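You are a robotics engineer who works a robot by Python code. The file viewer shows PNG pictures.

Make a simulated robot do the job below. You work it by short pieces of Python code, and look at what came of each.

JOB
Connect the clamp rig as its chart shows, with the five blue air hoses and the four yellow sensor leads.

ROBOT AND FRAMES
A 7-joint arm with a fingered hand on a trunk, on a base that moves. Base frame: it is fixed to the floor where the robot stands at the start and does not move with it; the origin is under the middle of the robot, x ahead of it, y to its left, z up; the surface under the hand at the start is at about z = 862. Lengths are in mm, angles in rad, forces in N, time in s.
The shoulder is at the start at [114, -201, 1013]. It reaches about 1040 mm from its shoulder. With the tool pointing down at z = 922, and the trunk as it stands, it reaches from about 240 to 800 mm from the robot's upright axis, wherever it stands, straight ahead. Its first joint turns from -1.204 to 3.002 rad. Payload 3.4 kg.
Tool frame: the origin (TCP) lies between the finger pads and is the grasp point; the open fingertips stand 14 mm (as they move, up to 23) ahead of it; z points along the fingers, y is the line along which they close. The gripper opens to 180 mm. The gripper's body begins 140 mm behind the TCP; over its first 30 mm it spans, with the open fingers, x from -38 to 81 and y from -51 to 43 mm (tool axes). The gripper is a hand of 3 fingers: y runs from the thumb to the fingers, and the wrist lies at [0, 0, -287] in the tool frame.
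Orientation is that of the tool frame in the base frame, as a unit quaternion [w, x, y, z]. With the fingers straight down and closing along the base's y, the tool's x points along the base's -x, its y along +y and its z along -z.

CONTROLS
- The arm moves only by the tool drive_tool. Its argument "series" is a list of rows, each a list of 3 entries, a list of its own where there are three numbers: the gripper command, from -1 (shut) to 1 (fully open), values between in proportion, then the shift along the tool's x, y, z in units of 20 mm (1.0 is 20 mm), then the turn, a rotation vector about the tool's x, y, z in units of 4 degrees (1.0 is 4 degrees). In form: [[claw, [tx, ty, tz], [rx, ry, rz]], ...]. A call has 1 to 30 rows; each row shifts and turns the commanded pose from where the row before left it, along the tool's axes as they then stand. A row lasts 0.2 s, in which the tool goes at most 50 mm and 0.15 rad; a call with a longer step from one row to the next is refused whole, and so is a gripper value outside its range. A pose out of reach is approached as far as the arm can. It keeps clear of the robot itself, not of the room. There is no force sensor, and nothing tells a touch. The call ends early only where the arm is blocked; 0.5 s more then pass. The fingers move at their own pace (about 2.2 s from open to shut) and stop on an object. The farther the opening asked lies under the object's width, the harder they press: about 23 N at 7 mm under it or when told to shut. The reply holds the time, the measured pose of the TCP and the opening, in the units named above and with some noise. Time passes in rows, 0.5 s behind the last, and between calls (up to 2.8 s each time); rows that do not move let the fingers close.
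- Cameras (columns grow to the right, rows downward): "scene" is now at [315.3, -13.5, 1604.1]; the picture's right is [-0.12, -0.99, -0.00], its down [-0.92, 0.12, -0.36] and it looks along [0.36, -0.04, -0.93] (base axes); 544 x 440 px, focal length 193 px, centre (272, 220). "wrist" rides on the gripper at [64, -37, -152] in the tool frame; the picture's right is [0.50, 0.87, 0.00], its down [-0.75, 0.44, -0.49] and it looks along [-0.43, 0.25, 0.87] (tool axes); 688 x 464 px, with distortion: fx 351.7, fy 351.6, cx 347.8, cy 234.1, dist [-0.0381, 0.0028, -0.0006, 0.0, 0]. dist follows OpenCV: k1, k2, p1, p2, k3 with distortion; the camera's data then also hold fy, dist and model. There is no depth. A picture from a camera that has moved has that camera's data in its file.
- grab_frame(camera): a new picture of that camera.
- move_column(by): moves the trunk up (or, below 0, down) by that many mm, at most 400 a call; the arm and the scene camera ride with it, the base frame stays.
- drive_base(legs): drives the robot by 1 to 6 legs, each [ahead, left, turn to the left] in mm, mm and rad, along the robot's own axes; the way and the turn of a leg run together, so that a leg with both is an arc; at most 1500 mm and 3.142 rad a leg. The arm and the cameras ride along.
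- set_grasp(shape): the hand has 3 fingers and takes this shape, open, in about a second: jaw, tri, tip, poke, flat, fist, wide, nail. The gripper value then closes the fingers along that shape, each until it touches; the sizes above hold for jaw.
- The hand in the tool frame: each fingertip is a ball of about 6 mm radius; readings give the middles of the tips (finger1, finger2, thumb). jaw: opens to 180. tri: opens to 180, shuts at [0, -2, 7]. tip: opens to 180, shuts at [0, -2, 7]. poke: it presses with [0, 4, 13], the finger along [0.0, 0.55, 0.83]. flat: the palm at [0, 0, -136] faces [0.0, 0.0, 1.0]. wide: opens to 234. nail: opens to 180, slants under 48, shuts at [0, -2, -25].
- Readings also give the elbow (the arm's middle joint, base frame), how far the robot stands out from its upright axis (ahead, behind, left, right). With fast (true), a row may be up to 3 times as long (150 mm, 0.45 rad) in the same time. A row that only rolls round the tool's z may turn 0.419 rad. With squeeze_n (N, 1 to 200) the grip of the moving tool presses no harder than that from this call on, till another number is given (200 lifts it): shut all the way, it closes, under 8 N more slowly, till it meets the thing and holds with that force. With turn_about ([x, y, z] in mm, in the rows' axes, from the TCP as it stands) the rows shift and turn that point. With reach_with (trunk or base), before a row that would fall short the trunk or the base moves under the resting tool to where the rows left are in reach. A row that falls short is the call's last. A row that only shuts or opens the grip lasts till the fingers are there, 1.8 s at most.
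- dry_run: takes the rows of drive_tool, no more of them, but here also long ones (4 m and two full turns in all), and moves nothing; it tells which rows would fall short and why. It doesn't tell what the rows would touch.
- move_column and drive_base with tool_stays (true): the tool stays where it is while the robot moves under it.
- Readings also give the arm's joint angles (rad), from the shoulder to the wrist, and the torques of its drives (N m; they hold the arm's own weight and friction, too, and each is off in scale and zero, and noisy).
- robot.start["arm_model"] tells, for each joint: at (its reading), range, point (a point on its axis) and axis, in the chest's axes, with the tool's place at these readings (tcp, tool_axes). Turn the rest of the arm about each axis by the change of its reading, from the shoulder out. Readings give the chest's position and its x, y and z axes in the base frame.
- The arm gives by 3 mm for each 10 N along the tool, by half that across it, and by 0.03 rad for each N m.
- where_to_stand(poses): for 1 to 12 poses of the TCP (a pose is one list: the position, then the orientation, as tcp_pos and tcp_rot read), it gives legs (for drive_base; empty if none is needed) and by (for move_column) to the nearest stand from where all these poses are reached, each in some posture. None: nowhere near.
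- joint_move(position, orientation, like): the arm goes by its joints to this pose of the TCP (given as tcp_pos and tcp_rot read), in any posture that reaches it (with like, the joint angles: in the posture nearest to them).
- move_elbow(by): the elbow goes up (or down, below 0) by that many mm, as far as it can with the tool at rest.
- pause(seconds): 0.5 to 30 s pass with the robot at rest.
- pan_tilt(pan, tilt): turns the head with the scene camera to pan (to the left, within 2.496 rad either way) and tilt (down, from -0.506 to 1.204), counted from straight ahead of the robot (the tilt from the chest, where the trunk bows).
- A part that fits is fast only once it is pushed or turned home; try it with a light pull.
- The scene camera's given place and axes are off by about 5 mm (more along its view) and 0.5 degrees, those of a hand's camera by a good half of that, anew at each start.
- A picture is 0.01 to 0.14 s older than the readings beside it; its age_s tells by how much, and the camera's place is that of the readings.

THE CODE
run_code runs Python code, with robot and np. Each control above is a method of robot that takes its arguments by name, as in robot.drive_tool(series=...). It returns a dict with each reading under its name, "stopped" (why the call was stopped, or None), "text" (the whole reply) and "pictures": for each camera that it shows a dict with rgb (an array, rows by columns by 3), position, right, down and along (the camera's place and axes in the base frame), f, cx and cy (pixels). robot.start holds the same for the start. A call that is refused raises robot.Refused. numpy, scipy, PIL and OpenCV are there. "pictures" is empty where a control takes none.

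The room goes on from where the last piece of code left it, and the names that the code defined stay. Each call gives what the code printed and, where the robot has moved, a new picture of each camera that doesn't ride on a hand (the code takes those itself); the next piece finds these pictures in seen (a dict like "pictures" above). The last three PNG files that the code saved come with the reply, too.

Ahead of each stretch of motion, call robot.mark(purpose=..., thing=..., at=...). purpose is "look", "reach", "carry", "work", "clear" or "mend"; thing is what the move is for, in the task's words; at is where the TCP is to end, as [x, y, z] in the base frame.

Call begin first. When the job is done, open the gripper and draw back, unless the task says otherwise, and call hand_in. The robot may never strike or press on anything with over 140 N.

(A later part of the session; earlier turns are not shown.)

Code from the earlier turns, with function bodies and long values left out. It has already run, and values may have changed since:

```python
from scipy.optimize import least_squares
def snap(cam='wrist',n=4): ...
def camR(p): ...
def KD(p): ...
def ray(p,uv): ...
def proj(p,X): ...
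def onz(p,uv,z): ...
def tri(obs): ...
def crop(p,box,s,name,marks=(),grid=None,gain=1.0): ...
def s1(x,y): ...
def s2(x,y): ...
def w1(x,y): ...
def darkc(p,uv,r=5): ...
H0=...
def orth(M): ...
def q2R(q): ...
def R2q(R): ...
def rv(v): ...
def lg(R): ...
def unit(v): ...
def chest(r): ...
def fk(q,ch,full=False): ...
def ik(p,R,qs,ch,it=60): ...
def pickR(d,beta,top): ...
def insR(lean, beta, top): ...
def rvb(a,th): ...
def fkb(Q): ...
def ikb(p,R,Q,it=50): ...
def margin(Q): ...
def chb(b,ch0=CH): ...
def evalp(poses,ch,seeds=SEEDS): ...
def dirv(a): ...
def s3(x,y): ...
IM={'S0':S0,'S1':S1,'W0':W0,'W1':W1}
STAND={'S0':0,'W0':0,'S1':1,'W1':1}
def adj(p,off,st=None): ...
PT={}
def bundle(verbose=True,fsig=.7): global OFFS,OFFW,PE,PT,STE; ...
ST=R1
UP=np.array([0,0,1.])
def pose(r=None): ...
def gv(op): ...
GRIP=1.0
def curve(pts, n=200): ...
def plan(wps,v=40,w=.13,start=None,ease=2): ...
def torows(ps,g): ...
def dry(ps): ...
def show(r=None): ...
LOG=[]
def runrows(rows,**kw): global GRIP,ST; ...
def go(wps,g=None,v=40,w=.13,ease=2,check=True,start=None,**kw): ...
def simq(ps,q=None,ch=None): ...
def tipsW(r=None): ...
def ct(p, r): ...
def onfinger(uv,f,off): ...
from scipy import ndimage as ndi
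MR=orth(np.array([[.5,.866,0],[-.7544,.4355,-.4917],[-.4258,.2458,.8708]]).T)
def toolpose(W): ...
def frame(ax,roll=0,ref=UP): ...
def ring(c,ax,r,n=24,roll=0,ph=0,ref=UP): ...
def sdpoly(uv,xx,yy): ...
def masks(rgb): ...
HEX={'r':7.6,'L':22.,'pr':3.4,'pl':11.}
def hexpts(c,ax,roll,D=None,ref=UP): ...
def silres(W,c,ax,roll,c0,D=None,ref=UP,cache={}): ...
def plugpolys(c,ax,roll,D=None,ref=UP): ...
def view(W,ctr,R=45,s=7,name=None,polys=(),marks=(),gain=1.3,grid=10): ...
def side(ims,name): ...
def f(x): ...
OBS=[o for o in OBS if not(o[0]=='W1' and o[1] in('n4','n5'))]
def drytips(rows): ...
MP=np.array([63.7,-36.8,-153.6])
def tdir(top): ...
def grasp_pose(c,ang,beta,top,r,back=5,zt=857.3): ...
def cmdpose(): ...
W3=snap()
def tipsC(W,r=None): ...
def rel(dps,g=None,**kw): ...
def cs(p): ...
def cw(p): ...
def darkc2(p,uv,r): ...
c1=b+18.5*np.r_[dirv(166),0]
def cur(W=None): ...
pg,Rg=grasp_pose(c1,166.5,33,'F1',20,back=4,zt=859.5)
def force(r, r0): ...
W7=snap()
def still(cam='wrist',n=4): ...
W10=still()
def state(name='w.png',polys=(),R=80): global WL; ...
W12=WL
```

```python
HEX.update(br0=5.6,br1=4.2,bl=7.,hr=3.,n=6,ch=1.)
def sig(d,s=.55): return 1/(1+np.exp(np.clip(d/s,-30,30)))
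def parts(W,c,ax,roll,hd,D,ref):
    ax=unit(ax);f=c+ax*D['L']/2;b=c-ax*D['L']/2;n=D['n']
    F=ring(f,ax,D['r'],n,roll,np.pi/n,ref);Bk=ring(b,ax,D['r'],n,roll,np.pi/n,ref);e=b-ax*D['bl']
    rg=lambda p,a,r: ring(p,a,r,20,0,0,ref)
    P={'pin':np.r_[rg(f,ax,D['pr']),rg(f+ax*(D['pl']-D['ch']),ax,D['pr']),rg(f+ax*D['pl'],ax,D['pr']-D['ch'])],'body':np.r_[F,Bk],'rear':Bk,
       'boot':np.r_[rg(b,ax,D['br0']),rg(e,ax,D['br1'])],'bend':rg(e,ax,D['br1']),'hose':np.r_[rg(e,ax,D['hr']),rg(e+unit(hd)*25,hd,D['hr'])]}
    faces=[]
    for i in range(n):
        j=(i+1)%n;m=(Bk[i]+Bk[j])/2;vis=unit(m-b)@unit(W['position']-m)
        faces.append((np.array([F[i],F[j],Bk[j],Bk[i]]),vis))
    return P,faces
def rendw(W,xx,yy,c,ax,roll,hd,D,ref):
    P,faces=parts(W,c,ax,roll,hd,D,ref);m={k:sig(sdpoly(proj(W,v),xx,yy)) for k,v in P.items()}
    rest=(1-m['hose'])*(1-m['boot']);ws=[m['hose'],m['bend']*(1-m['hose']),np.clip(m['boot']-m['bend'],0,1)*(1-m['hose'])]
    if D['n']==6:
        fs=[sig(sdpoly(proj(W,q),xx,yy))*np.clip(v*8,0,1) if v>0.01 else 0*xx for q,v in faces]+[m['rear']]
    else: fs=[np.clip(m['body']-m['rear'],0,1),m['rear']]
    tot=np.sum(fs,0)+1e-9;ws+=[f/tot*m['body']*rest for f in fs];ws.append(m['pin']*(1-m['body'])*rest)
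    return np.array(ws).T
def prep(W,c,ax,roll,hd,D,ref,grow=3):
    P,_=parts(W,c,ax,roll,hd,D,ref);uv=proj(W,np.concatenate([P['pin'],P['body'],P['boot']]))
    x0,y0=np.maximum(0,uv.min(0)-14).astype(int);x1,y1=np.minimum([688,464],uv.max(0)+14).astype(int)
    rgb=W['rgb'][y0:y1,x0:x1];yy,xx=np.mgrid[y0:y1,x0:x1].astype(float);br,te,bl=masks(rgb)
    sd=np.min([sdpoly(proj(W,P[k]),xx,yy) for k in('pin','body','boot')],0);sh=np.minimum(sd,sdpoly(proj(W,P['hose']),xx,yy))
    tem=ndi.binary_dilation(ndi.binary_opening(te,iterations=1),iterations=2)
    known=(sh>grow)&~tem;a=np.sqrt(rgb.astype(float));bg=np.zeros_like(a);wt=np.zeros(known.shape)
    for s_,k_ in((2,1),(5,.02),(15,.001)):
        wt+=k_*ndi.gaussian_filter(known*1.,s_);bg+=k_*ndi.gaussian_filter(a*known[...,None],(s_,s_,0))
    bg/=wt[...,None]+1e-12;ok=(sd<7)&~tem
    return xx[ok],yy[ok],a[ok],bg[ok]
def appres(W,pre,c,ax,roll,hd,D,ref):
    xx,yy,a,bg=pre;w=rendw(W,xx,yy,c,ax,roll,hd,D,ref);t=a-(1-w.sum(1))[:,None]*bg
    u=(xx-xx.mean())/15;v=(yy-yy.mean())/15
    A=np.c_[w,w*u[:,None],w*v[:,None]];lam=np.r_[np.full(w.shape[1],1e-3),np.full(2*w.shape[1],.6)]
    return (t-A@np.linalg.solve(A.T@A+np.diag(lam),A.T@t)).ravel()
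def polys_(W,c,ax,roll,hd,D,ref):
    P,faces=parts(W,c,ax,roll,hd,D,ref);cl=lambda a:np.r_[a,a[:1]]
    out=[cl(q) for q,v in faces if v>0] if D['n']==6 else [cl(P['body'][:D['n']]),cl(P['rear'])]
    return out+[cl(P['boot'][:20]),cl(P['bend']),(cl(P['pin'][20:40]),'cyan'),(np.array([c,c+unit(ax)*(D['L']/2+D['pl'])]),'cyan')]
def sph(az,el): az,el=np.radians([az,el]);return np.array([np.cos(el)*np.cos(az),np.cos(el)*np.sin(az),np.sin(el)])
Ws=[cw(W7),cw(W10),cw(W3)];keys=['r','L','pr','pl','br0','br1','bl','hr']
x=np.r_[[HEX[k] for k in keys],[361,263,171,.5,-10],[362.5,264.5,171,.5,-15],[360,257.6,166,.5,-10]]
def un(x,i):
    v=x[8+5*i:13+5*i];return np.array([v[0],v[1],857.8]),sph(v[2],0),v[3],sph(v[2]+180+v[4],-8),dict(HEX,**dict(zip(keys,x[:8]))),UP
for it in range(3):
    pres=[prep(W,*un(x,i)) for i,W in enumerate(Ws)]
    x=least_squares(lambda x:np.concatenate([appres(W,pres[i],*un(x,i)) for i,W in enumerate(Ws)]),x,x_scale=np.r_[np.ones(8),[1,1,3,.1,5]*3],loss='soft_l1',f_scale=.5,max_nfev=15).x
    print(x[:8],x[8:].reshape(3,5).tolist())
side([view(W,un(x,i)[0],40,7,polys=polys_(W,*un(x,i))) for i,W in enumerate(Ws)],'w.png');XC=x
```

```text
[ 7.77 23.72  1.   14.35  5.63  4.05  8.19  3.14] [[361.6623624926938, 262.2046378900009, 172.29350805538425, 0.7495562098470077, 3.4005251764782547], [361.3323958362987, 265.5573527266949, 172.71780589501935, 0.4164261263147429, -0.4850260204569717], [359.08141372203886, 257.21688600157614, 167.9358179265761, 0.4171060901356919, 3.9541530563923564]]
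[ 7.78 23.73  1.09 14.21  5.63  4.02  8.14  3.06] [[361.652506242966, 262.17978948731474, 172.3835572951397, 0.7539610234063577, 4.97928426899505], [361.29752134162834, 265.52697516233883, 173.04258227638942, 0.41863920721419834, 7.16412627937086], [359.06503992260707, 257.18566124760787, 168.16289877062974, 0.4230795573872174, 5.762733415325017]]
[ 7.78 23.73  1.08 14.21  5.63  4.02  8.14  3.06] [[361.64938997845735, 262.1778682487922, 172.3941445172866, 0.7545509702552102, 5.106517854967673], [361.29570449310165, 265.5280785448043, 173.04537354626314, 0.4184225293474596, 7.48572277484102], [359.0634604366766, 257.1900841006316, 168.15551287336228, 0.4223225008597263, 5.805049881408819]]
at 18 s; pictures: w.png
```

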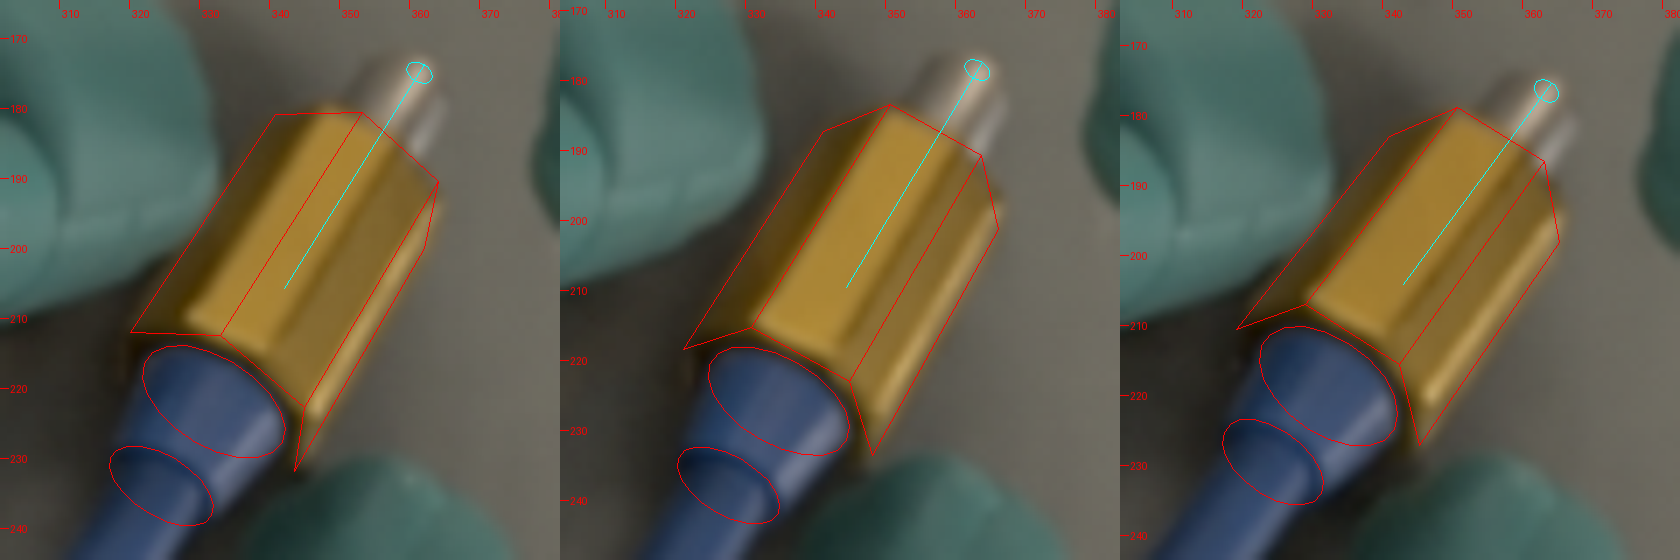

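```python
HEX.update(r=7.75,L=23.8,pr=3.6,pl=12.,br0=5.6,br1=4.0,bl=8.1,hr=3.05)
def wt(W):
    p=dict(W);p['position']=MP.copy();p['right'],p['down'],p['along']=MR.T;return cw(p)
def inhand(W,top,r=None,x0=None,D=None,name='w.png',rolls=(0,.35,.7),touch=12.3,R=45):
    D=D or HEX;Wt=wt(W);t=tdir(top);z=np.array([0,0,1.]);s=np.cross(z,t);ft=np.array((r or ST)['fingertips']);it={'F1':0,'F2':1,'T':2}[top];lo=[i for i in range(3) if i!=it]
    mid=ft[lo].mean(0)
    def un(x):
        b,y=np.radians(x[3:5]);ax=unit(np.cos(b)*z+np.sin(b)*t+np.tan(y)*s);up=unit(t-ax*(t@ax));sd=np.cross(ax,up)
        return mid+x[0]*ax+x[1]*up+x[2]*sd,ax,x[5],unit(-ax+x[6]*up+x[7]*sd),D,t
    def dist(x):
        c,ax=un(x)[:2];return np.linalg.norm(np.cross(ft-c,ax),axis=1)
    def f(x,pre):
        d=dist(x);e=appres(Wt,pre,*un(x));e=e/np.sqrt(1+(e/1.2)**2)**.5
        return np.r_[e,(d[lo[0]]-d[lo[1]])/.35,(d[lo].mean()-touch)/1.,min(0,d[it]-touch+1)/.7,x[6:8]*1.5]
    best=None
    for ro in (rolls if x0 is None else (x0[5],)):
        x=np.array([4,0,0,30,0,ro,0,0.]) if x0 is None else np.array(x0,float)
        for k in range(3):
            pre=prep(Wt,*un(x));sol=least_squares(f,x,args=(pre,),x_scale=[1,1,1,3,3,.1,.1,.1],max_nfev=12);x=sol.x
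        sc=sol.cost/len(sol.fun);print('  fit',x.round(2).tolist(),round(sc,4),dist(x))
        if best is None or sc<best[0]: best=(sc,x)
    x=best[1];c,ax=un(x)[:2];tip=c+ax*(D['L']/2+D['pl'])
    im=view(Wt,c,R,420/R,name,polys=polys_(Wt,*un(x)))
    print('centre',c,'axis',ax,'tip',tip);return dict(x=x,c=c,ax=ax,tip=tip,im=im,D=D,top=top)
G=inhand(W12,'F1')
```

```text
fit [5.45, -2.21, 0.62, 30.94, -5.57, 0.06, 0.09, -0.08] 0.0929 [13.18 11.85 12.37]
  fit [5.45, -2.21, 0.62, 30.94, -5.57, 0.06, 0.09, -0.08] 0.093 [13.18 11.85 12.36]
  fit [5.14, -2.09, 0.45, 30.56, -5.32, 0.78, 0.07, -0.05] 0.1135 [13.08 11.96 12.2 ]
centre [-5.16 -2.64 12.4 ] axis [0.49 0.17 0.85] tip [ 6.59  1.47 32.8 ]
at 18 s; pictures: w.png
```

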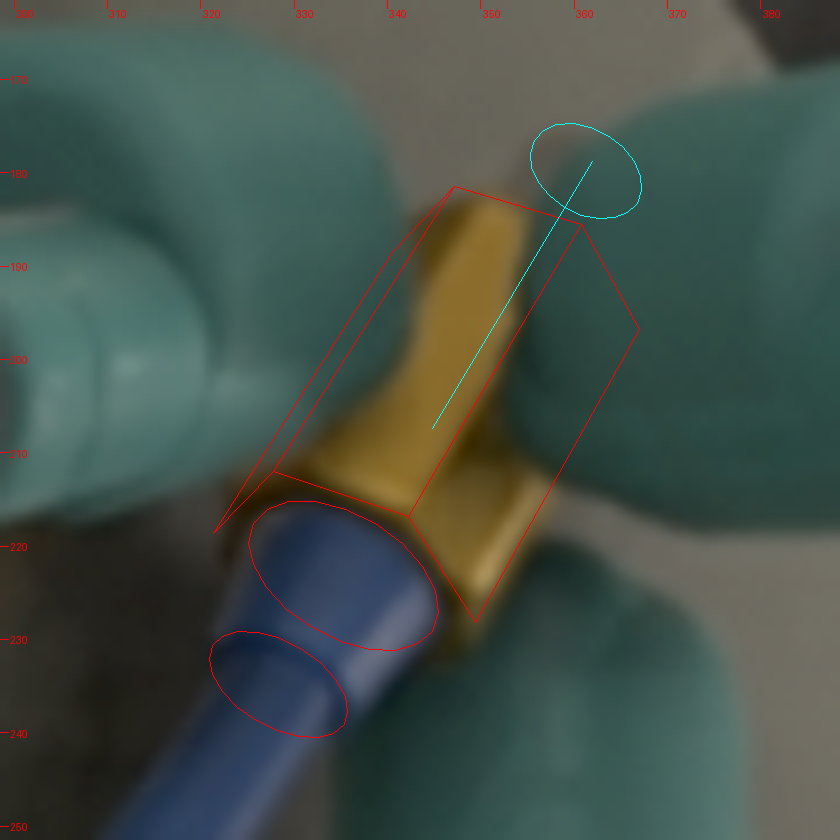

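```python
def ins_pose(G,hole,h,lean):
    ax=G['ax'];t=tdir(G['top']);u=unit(t-ax*(t@ax));l=np.r_[dirv(lean),0]
    R=np.array([-UP,l,np.cross(-UP,l)]).T@np.array([ax,u,np.cross(ax,u)])
    return np.array(hole)+[0,0,h]-R@G['tip'],R
def blend(Ra,Rb,f): return Ra@rv(f*lg(Ra.T@Rb))
p0,R0_=cur(WL)
for lean in (170,200,230,260):
    pi,Ri=ins_pose(G,PT['AIR'],15,lean)
    wps=[(p0+[5,0,60],blend(R0_,Ri,.1)),(pi+[-10,15,45],blend(R0_,Ri,.9)),(pi,Ri)];ps=plan(wps,start=(p0,R0_));o=simq(ps)
    print(lean,len(ps),dry(ps).split('\n')[0],o[-1][0],round(o[-1][1],1),o[-1][2].round())
```

```text
170 15 every row is in reach [ 1.37  2.17 -0.75  2.1  -1.22  1.19  1.4 ] 0.0 [  20.   39. 1132.]
200 16 every row is in reach [ 1.39  2.12 -0.89  1.91 -0.95  1.24  0.64] 0.0 [  32.   31. 1117.]
230 17 every row is in reach [ 1.13  2.03 -0.77  1.67 -0.74  1.43  0.  ] 0.0 [  87.   23. 1135.]
260 20 every row is in reach [ 0.59  2.04 -0.45  1.44 -0.58  1.63 -0.59] 0.0 [ 166.   36. 1175.]
at 18 s; pictures: scene
```

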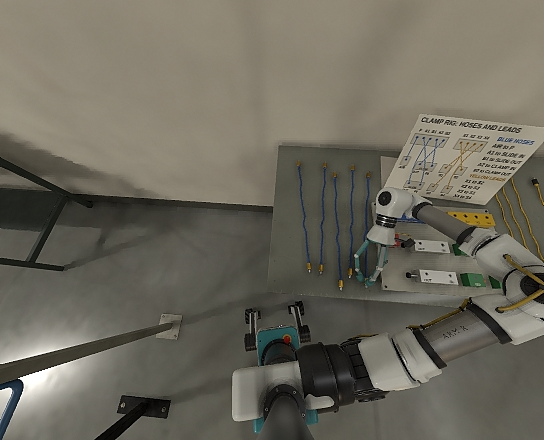

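```python
pi,Ri=ins_pose(G,PT['AIR'],20,185)
go([(p0+[5,0,60],blend(R0_,Ri,.1)),(pi+[-10,15,40],blend(R0_,Ri,.9)),(pi,Ri)],v=25,w=.11,start=(p0,R0_))
state();W13=WL;crop(W13,(0,0,688,464),2,'w2.png',gain=1.2,marks=[tuple(proj(cw(W13),PT[k])) for k in H0 if (PT[k]-W13['position'])@W13['along']>30])
S13=snap('scene');crop(S13,(310,160,500,310),7,'s.png',gain=1.2)
```

```text
t 21.8 tcp [505.0, 148.8, 954.0] open 13.6 tips [[5.2, 3.0, 7.8], [-11.8, 7.3, 6.7], [0.0, -12.5, 5.7]] 
  q [1.428, 2.136, -0.819, 2.011, -1.1, 1.232, 1.035] tq [0.39, 9.66, 8.88, -3.3, 0.81, -0.29, -0.14] elbow [21.1, 35.2, 1117.2] stop None
  rows 17 err [ 0.48 -0.18 -0.9 ] [-0.12  0.03 -0.02]
tool [506.36 148.55 953.96] tipsW [[505.1, 149.3, 944.2], [513.5, 162.1, 952.7], [516.1, 139.3, 951.3]] radii [ 6.   13.88 12.5 ] seps [17.6, 16.5, 23.1]
at 22 s; pictures: scene, w.png, w2.png, s.png
```

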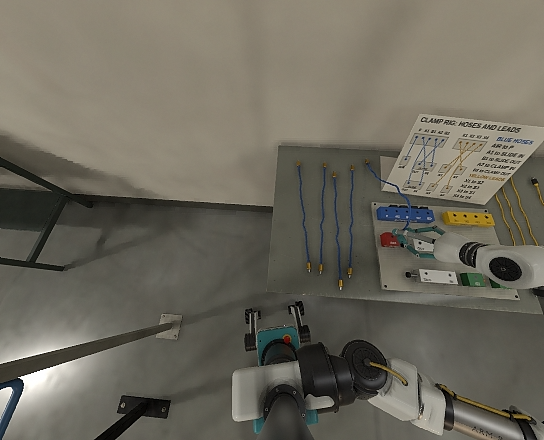

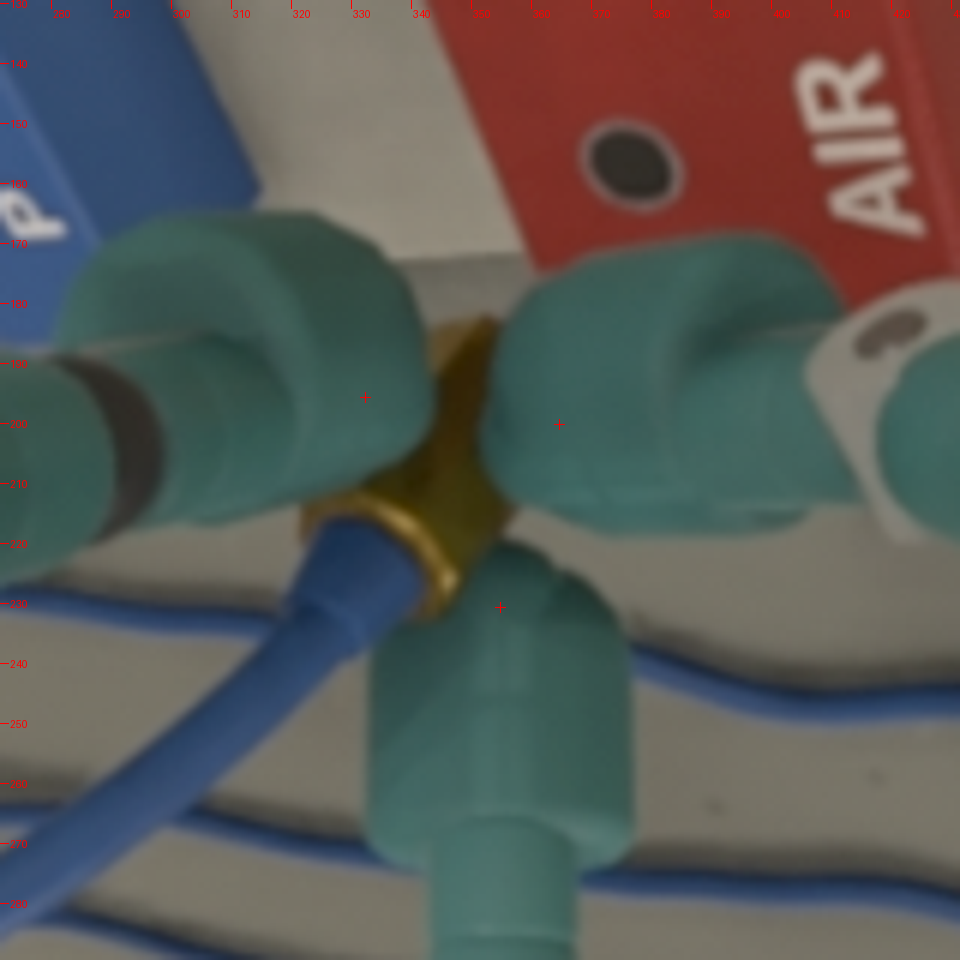

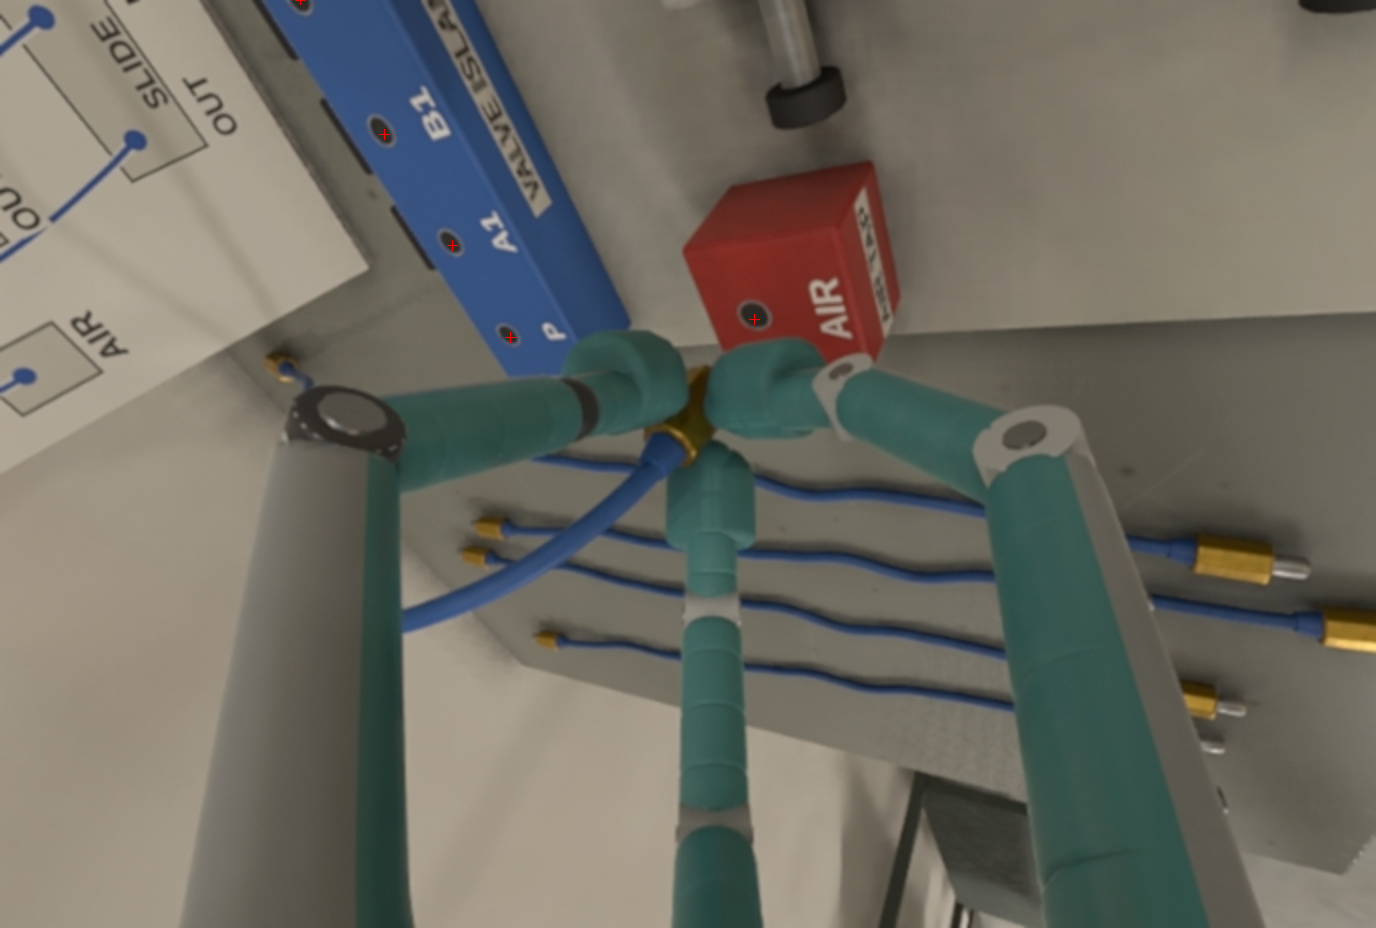

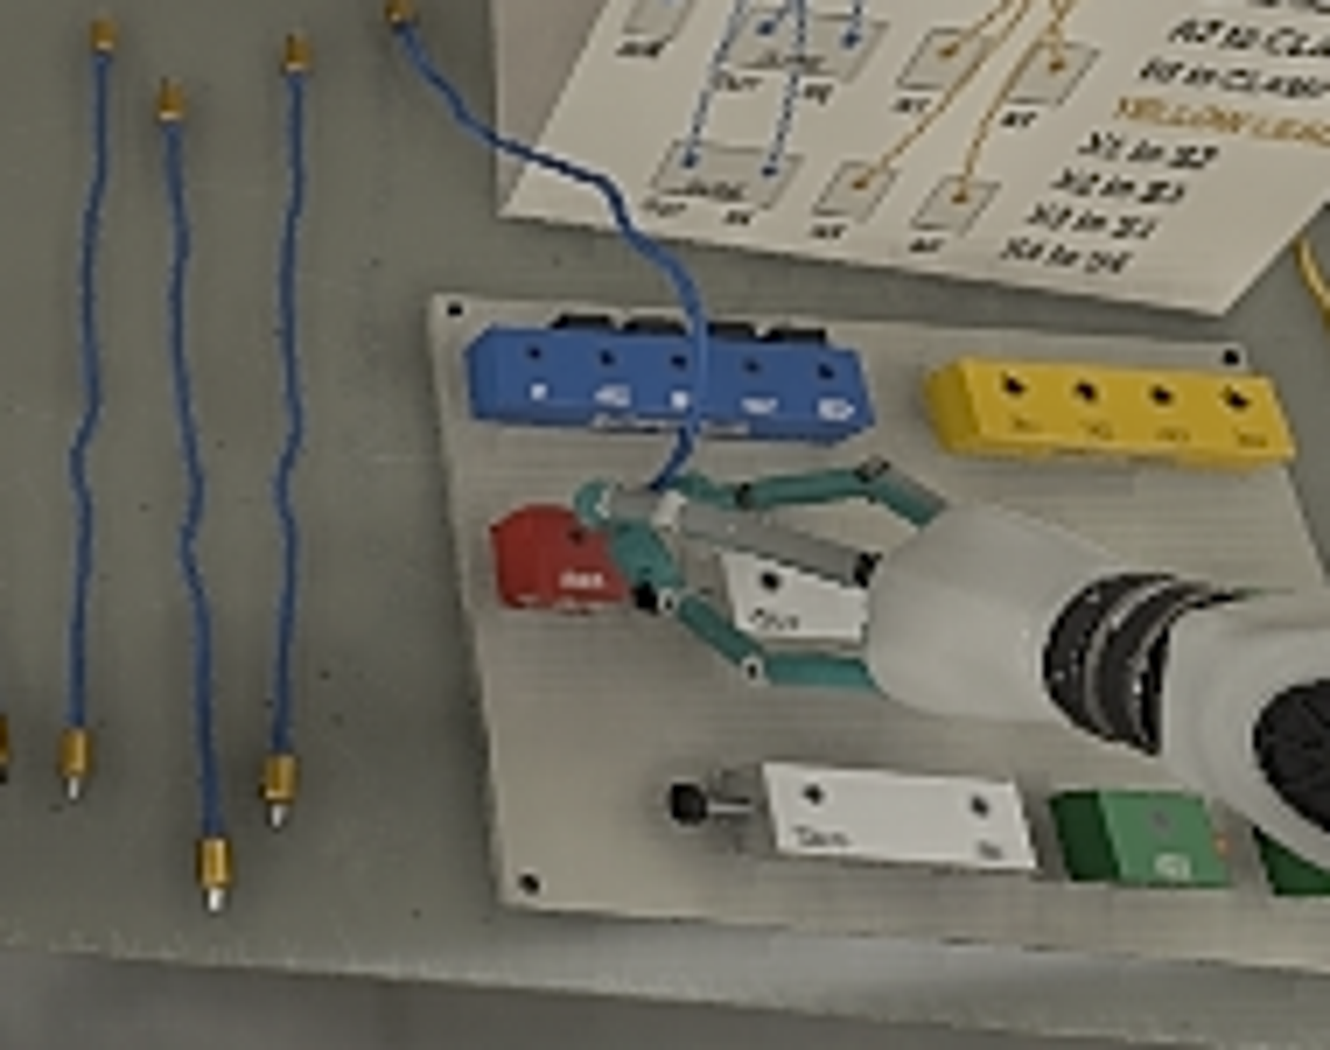

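```python
def holefit(W,X0,rad=3.8,wc=None):
    # centre of a socket's dark disc on its own plane, by the edge between disc and ring
    Wc=wc or cw(W);g=ndi.gaussian_filter(W['rgb'].astype(float).mean(2),.5);X=np.array(X0,float).copy()
    br,te,bl=masks(W['rgb']);an=np.arange(36)*np.pi/18;E=np.c_[np.cos(an),np.sin(an),0*an];rr=np.arange(0,rad+3,.1)
    # coarse: darkest disc nearby
    best=None
    for dx in np.arange(-4,4.1,.5):
        for dy in np.arange(-4,4.1,.5):
            uv=proj(Wc,np.r_[X+[dx,dy,0]+E[::3]*(rad-1),X+[dx,dy,0]+E[::3]*(rad+.6)]);v=ndi.map_coordinates(g,uv.T[::-1],order=1);sc=np.median(v[12:]-v[:12])+np.mean(v[12:]-v[:12])
            if best is None or sc>best[0]: best=(sc,dx,dy)
    X+=[best[1],best[2],0]
    for it in range(2):
        P=[]
        for e in E:
            uv=proj(Wc,X+rr[:,None]*e);v=ndi.map_coordinates(g,uv.T[::-1],order=1);d=np.gradient(v);m=(rr>rad-1.3)&(rr<rad+1.1);i=np.where(m)[0][d[m].argmax()]
            if d[i]>.6: P.append((X+rr[i]*e)[:2])
        P=np.array(P);s=least_squares(lambda x:np.linalg.norm(P-x[:2],axis=1)-x[2],[X[0],X[1],rad],loss='cauchy',f_scale=.15);X[:2]=s.x[:2]
    return X,s.x[2],len(P),proj(Wc,X)
IM['W13']=W13;STAND['W13']=1
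for k in ['AIR','P','A1','B1']:
    X,r_,n,uv=holefit(W13,PT[k]);print(k,X-PT[k],r_,n,uv);OBS.append(('W13',k,uv,.3))
s=bundle(False);print(OFFW,dict(zip(IM,PE.round(2)))['W13']);print({k:PT[k] for k in ['stB','scNL','n2','P','AIR']})
X,r_,n,uv=holefit(W13,PT['AIR']);print(X,r_)
G=inhand(W13,'F1');a,Ra=toolpose(W13);print('tip',a+Ra@G['tip'],'axis',Ra@G['ax'])
```

```text
AIR [-0.52 -1.29  0.  ] 4.074071430494452 36 [376.79 157.13]
P [-0.1  -1.28  0.  ] 3.8237089782681775 36 [253.71 166.95]
A1 [-0.07 -1.17  0.  ] 3.9527407354438946 36 [224.84 120.84]
B1 [ 0.17 -1.33  0.  ] 4.07956575740467 36 [190.07  65.02]
[-2.79 -1.1  -0.84  0.17 -0.69 -0.37] [ 0.02 -0.02  0.01  0.02  0.01  0.07]
{'stB': array([330.73, 249.93, 852.3 ]), 'scNL': array([342.58, 196.16, 863.69]), 'n2': array([397.  , 307.81, 858.52]), 'P': array([625.68, 145.64, 896.7 ]), 'AIR': array([515.38, 151.52, 903.14])}
[515.06 150.22 903.14] 4.0580280268016855
  fit [5.62, -1.87, 0.03, 37.24, -0.42, -0.02, -0.43, 0.24] 0.0766 [10.8  11.59 11.77]
  fit [6.36, -3.5, 0.16, 32.64, -3.15, 0.43, -0.63, 0.17] 0.0811 [13.1 11.9 12.2]
  fit [5.62, -1.93, 0.01, 36.91, -0.62, 1.02, -0.45, 0.24] 0.0792 [10.91 11.63 11.76]
centre [-4.23 -1.66 11.8 ] axis [0.53 0.3  0.8 ] tip [ 8.38  5.42 30.83]
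tip [513.02 153.08 922.57] axis [-0.12  0.07 -0.99]
at 22 s; pictures: w.png
```

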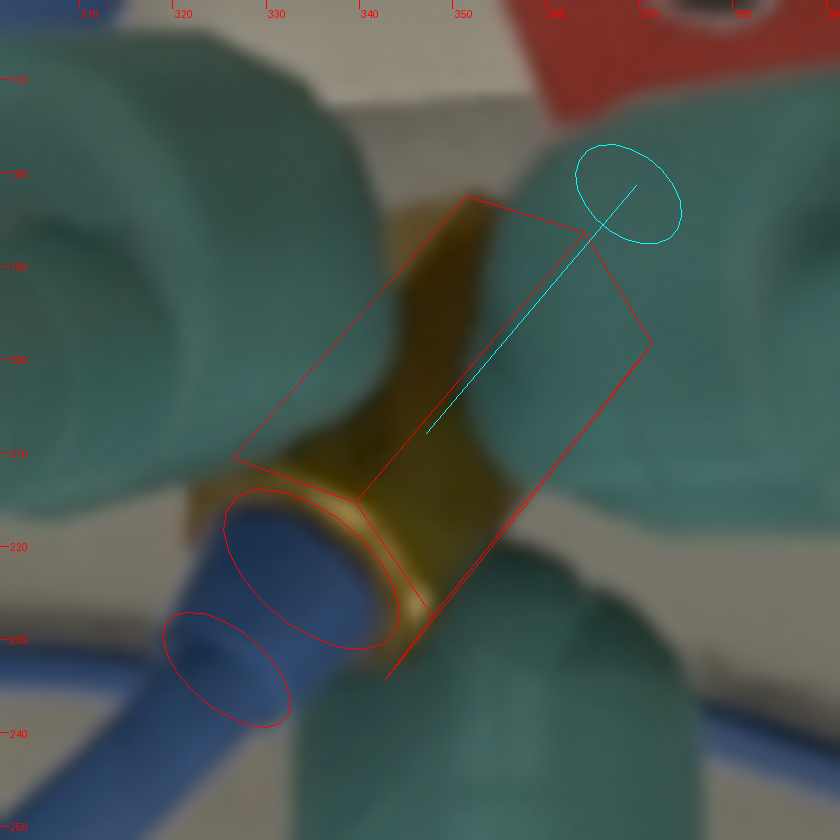

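```python
CURST=1
def loc(X):
    st=STE[CURST];Rz=rv([0,0,st[2]/500]);c=np.array([500,100,0]);return Rz.T@(np.array(X)-c-[st[0],st[1],0])+c
def classes(a,D):
    # a: sqrt rgb rows -> soft membership of (body, cable)
    c=a*a+3;s=c.sum(-1);R,G,Bl=c[...,0],c[...,1],c[...,2]
    brass=np.clip(((R-Bl)/s-.12)/.12,0,1)*(G>.55*R);blue=np.clip(((Bl-R)/s-.02)/.14,0,1)*np.clip((Bl-G)/s/.04,0,1)
    return brass,blue
def prep(W,c,ax,roll,hd,D,ref,grow=3):
    P,_=parts(W,c,ax,roll,hd,D,ref);uv=proj(W,np.concatenate([P['pin'],P['body'],P['boot']]))
    x0,y0=np.maximum(0,uv.min(0)-14).astype(int);x1,y1=np.minimum([688,464],uv.max(0)+14).astype(int)
    rgb=W['rgb'][y0:y1,x0:x1];yy,xx=np.mgrid[y0:y1,x0:x1].astype(float);br,te,bl=masks(rgb)
    sd=np.min([sdpoly(proj(W,P[k]),xx,yy) for k in('pin','body','boot')],0);sh=np.minimum(sd,sdpoly(proj(W,P['hose']),xx,yy))
    tem=ndi.binary_dilation(ndi.binary_opening(te,iterations=1),iterations=2);a=np.sqrt(rgb.astype(float));cb,cc=classes(a,D)
    known=(sh>grow)&~tem&~ndi.binary_dilation(cb>.5,iterations=1);bg=np.zeros_like(a);wt=np.zeros(known.shape)
    for s_,k_ in((2,1),(5,.02),(15,.001)):
        wt+=k_*ndi.gaussian_filter(known*1.,s_);bg+=k_*ndi.gaussian_filter(a*known[...,None],(s_,s_,0))
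    bg/=wt[...,None]+1e-12;ok=(sd<7)&~tem
    return xx[ok],yy[ok],a[ok],bg[ok],cb[ok],cc[ok],classes(bg[ok],D)[1]
def appres(W,pre,c,ax,roll,hd,D,ref):
    xx,yy,a,bg,cb,cc,cg=pre;w=rendw(W,xx,yy,c,ax,roll,hd,D,ref);wb=1-w.sum(1);t=a-wb[:,None]*bg
    u=(xx-xx.mean())/15;v=(yy-yy.mean())/15
    A=np.c_[w,w*u[:,None],w*v[:,None]];lam=np.r_[np.full(w.shape[1],1e-3),np.full(2*w.shape[1],.6)]
    return np.r_[(t-A@np.linalg.solve(A.T@A+np.diag(lam),A.T@t)).ravel(),1.6*(w[:,3:-1].sum(1)-cb),1.2*(w[:,:3].sum(1)+wb*cg-cc)]
G=inhand(W13,'F1');print('tip',a+Ra@G['tip'],'axis',Ra@G['ax'],'hole',loc(PT['AIR']))
G12=inhand(W12,'F1',r=LOG[-2],name='w2.png')
```

```text
fit [5.72, -2.24, 0.03, 36.56, -1.25, -0.03, -0.44, 0.2] 0.057 [11.27 11.67 11.83]
  fit [6.32, -3.58, 0.2, 32.9, -3.57, 0.45, -0.65, 0.16] 0.0555 [13.14 11.9  12.25]
  fit [5.93, -2.59, 0.05, 35.88, -2.38, 0.92, -0.51, 0.18] 0.0567 [11.71 11.76 11.88]
centre [-5.37 -2.68 13.45] axis [0.5  0.22 0.84] tip [ 6.59  2.51 33.48]
tip [517.15 152.12 921.69] axis [-0.04  0.03 -1.  ] hole [515.02 150.16 903.14]
  fit [5.93, -2.31, 0.66, 31.35, -5.47, 0.05, 0.01, 0.0] 0.0603 [13.23 11.86 12.4 ]
  fit [5.93, -2.31, 0.66, 31.35, -5.48, 0.05, 0.0, 0.0] 0.0608 [13.24 11.86 12.4 ]
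  fit [5.43, -1.85, 0.32, 31.5, -5.3, 0.71, -0.02, 0.03] 0.0738 [12.73 12.01 12.07]
centre [-4.98 -2.54 12.85] axis [0.5  0.18 0.85] tip [ 6.88  1.67 33.17]
at 22 s; pictures: w.png, w2.png
```

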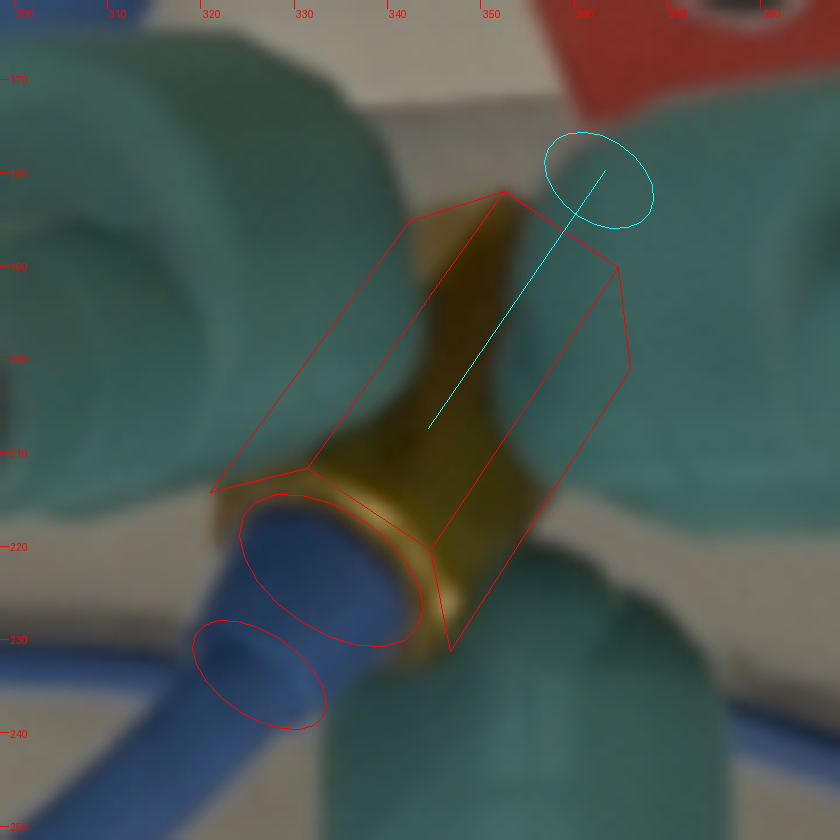

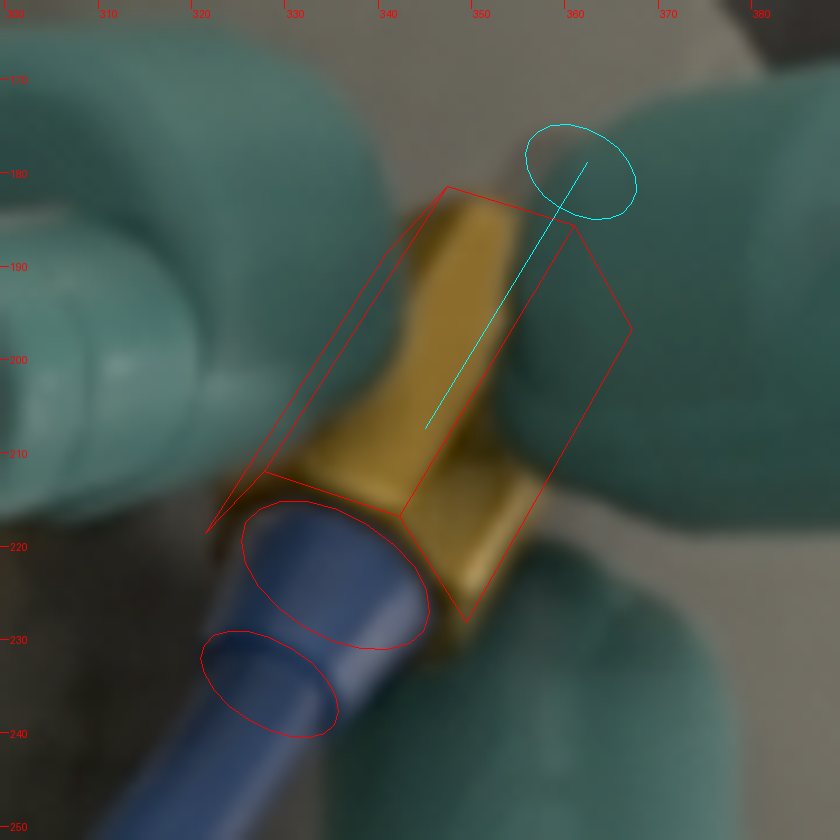

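```python
hole=np.array([515.06,150.2,903.1]);pa,Ra_=ins_pose(G,hole,8,185);pb,_=ins_pose(G,hole,-3,185)
robot.mark(purpose='carry',thing='near plug of the first blue air hose, into AIR',at=pb.tolist())
Rh=ST
go([(pa,Ra_),(pb,Ra_)],v=8,start=toolpose(W13),check=False,ease=1)
state();W14=WL;a,Ra=toolpose(W14);print('tool err',a-pb,'F',force(ST,Rh))
G2=inhand(W14,'F1',x0=G['x'],name='w2.png');print('tip',a+Ra@G2['tip']-hole,'axis',Ra@G2['ax'])
```

```text
t 23.0 tcp [499.6, 149.2, 933.1] open 13.9 tips [[5.2, 3.0, 7.8], [-11.8, 7.3, 6.7], [0.0, -12.5, 5.7]] 
  q [1.466, 2.187, -0.904, 2.093, -1.154, 1.133, 1.051] tq [-0.53, 8.51, 8.13, -3.52, 0.58, -0.21, -0.2] elbow [2.0, 42.2, 1114.4] stop None
  rows 4 err [-3.33  1.43  1.1 ] [-0.24 -0.15 -0.1 ]
tool [501.98 147.96 933.99] tipsW [[501.1, 148.4, 924.2], [509.5, 161.3, 932.7], [511.6, 138.4, 931.9]] radii [ 6.   13.88 12.5 ] seps [17.6, 16.5, 23.1]
tool err [-0.95  0.18  1.99] F [-1.55  0.03  2.49]
  fit [5.67, -3.17, 0.15, 32.0, -2.36, 0.6, -0.64, 0.2] 0.065 [12.86 11.79 12.13]
centre [-5.54 -2.59 12.69] axis [0.48 0.23 0.85] tip [ 5.91  2.89 32.94]
tip [-1.05  0.74 -0.33] axis [ 0.01  0.02 -1.  ]
at 23 s; pictures: scene, w.png, w2.png
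```

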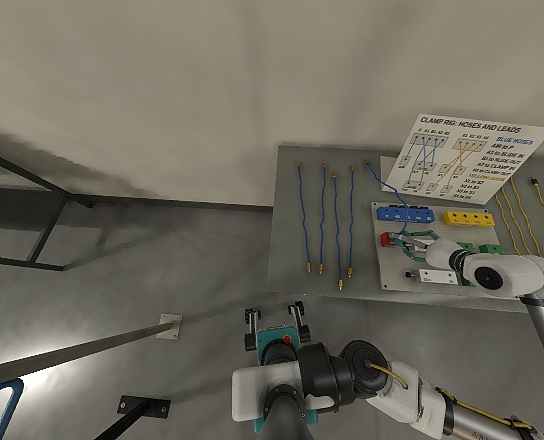

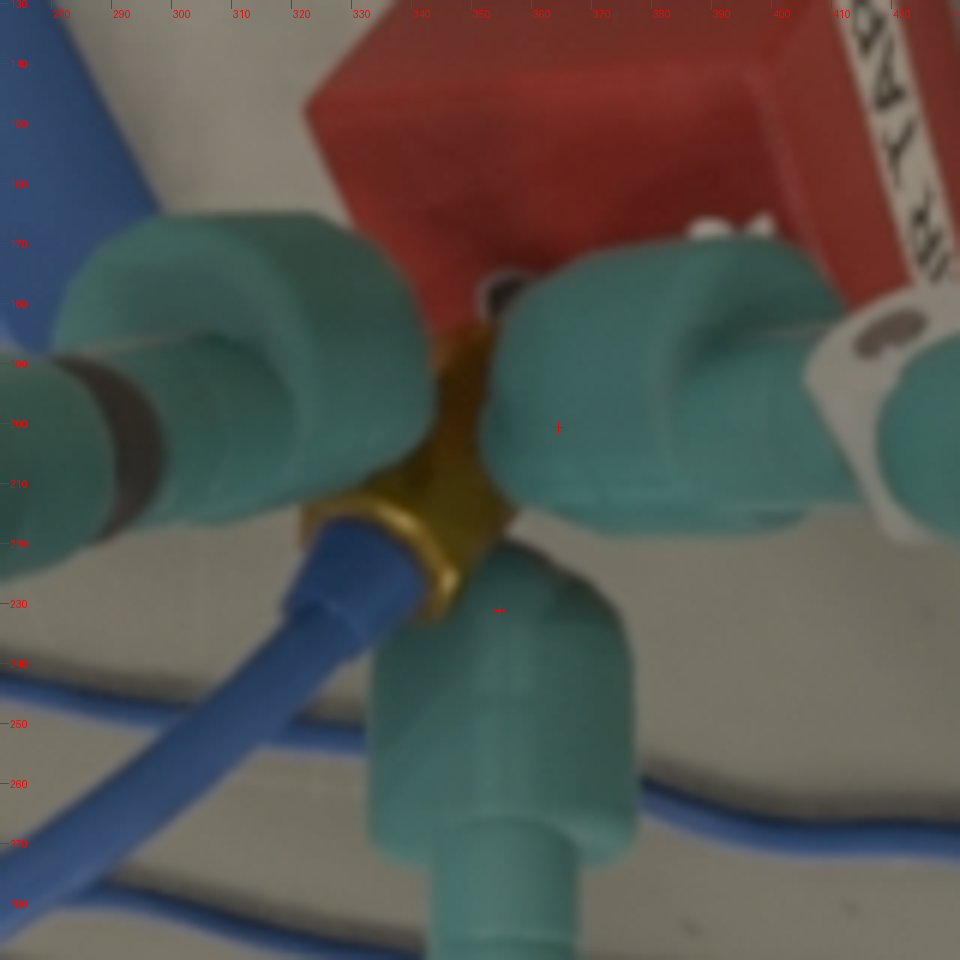

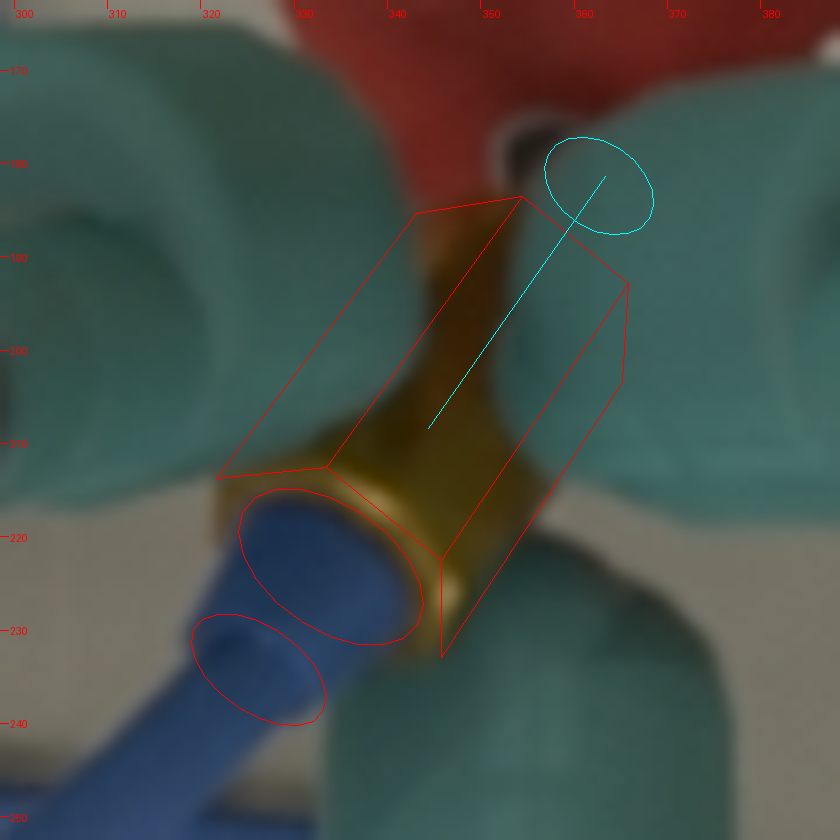

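```python
def circ(c,r): return ring(np.array(c,float),UP,r,32)[np.r_[0:32,0]]
tipw=a+Ra@G['tip']
side([view(cw(W14),(358,180),22,18,polys=[(circ(hole,4.05),'yellow'),(circ(hole,5.2),'yellow'),(circ(tipw,3.6),'cyan')],gain=1.6),view(cw(W13),(376,157),22,18,polys=[(circ(hole,4.05),'yellow'),(circ(hole,5.2),'yellow')],gain=1.6)],'w.png')
print(tipw-hole,'cmd-cam',cmdpose()-a, 'cmd-target',cmdpose()-pb)
```

```text
[-1.02  0.12 -1.04] cmd-cam [-0.42  1.13 -1.17] cmd-target [-1.37  1.31  0.82]
at 23 s; pictures: scene, w.png
```

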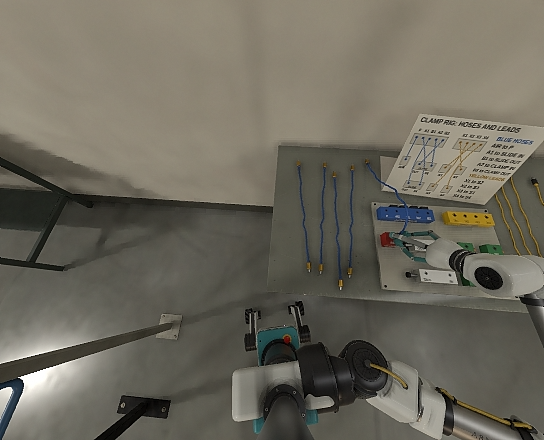

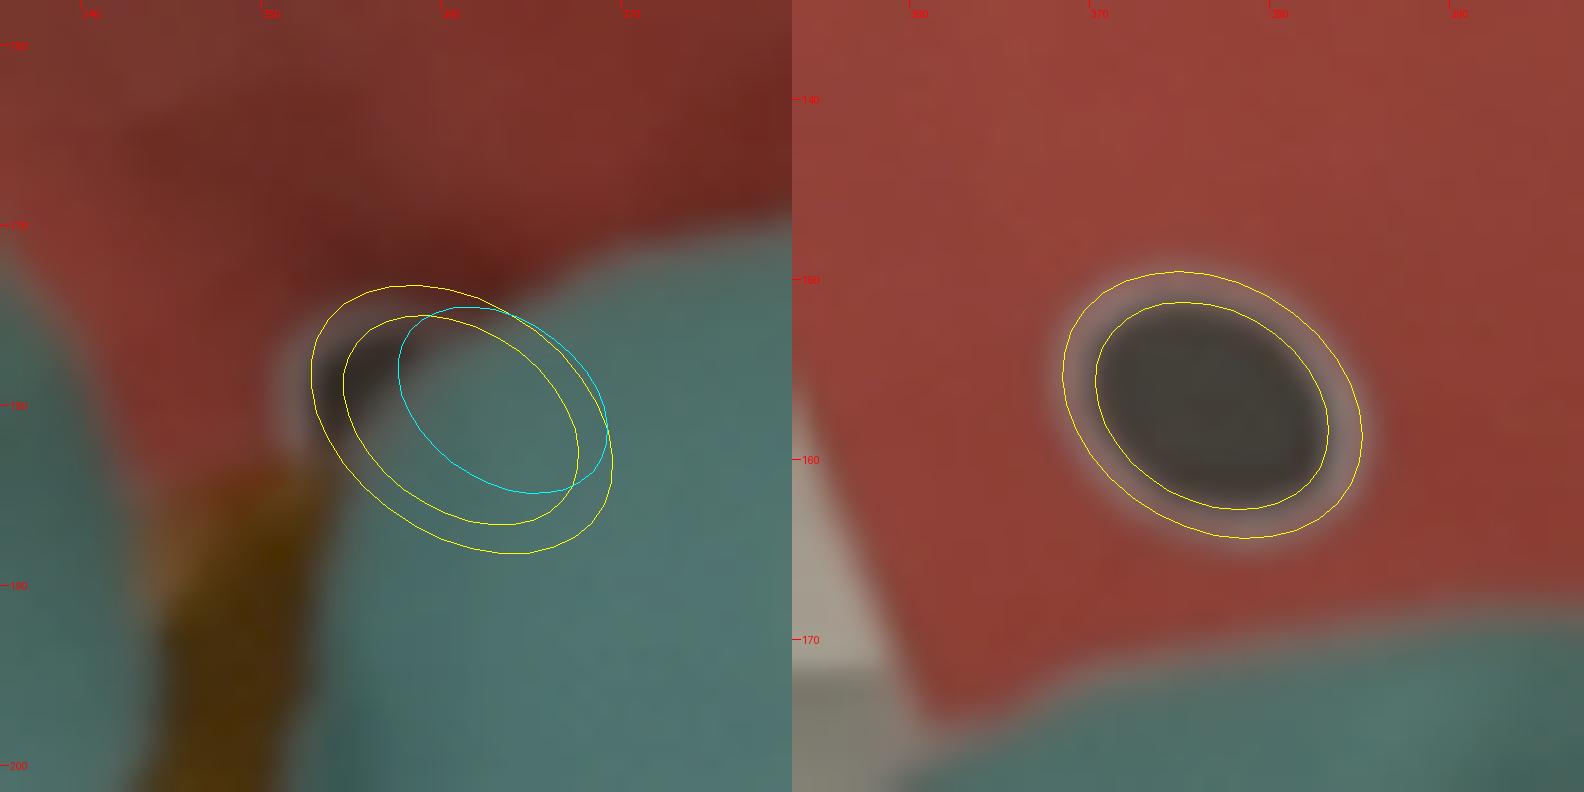

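```python
rel([[1.8,-.3,0],[0,0,-2.5],[0,0,-2.5]])
state();W15=WL;a,Ra=toolpose(W15);print('tool err',a-pb,'F',force(ST,Rh))
G2=inhand(W15,'F1',x0=G['x'],name='w2.png');print('tip',a+Ra@G2['tip']-hole,'axis',Ra@G2['ax'])
```

```text
t 24.1 tcp [503.2, 148.3, 925.1] open 10.6 tips [[3.2, 0.6, 6.3], [-7.3, 2.8, 5.2], [-0.1, -9.0, 5.8]] 
  q [1.463, 2.183, -0.916, 2.094, -1.161, 1.121, 1.052] tq [-0.32, 8.72, 8.71, -3.28, 0.79, -0.14, -0.17] elbow [2.6, 42.5, 1114.5] stop None
tool [503.89 147.88 927.46] tipsW [[504.8, 147.3, 920.4], [510.0, 154.9, 926.1], [511.8, 141.2, 924.6]] radii [3.26 7.82 9.  ] seps [10.8, 10.2, 13.8]
tool err [ 0.96  0.11 -4.54] F [-0.43 -0.35  1.25]
  fit [20.04, -9.01, -0.38, 18.78, 9.11, 0.77, 0.63, 0.24] 0.0487 [16.19 11.23 11.45]
centre [-7.22 -1.35 27.12] axis [0.2  0.3  0.93] tip [-2.53  5.72 49.46]
tip [ 13.75   9.63 -17.14] axis [ 0.21  0.24 -0.95]
at 24 s; pictures: scene, w.png, w2.png
```

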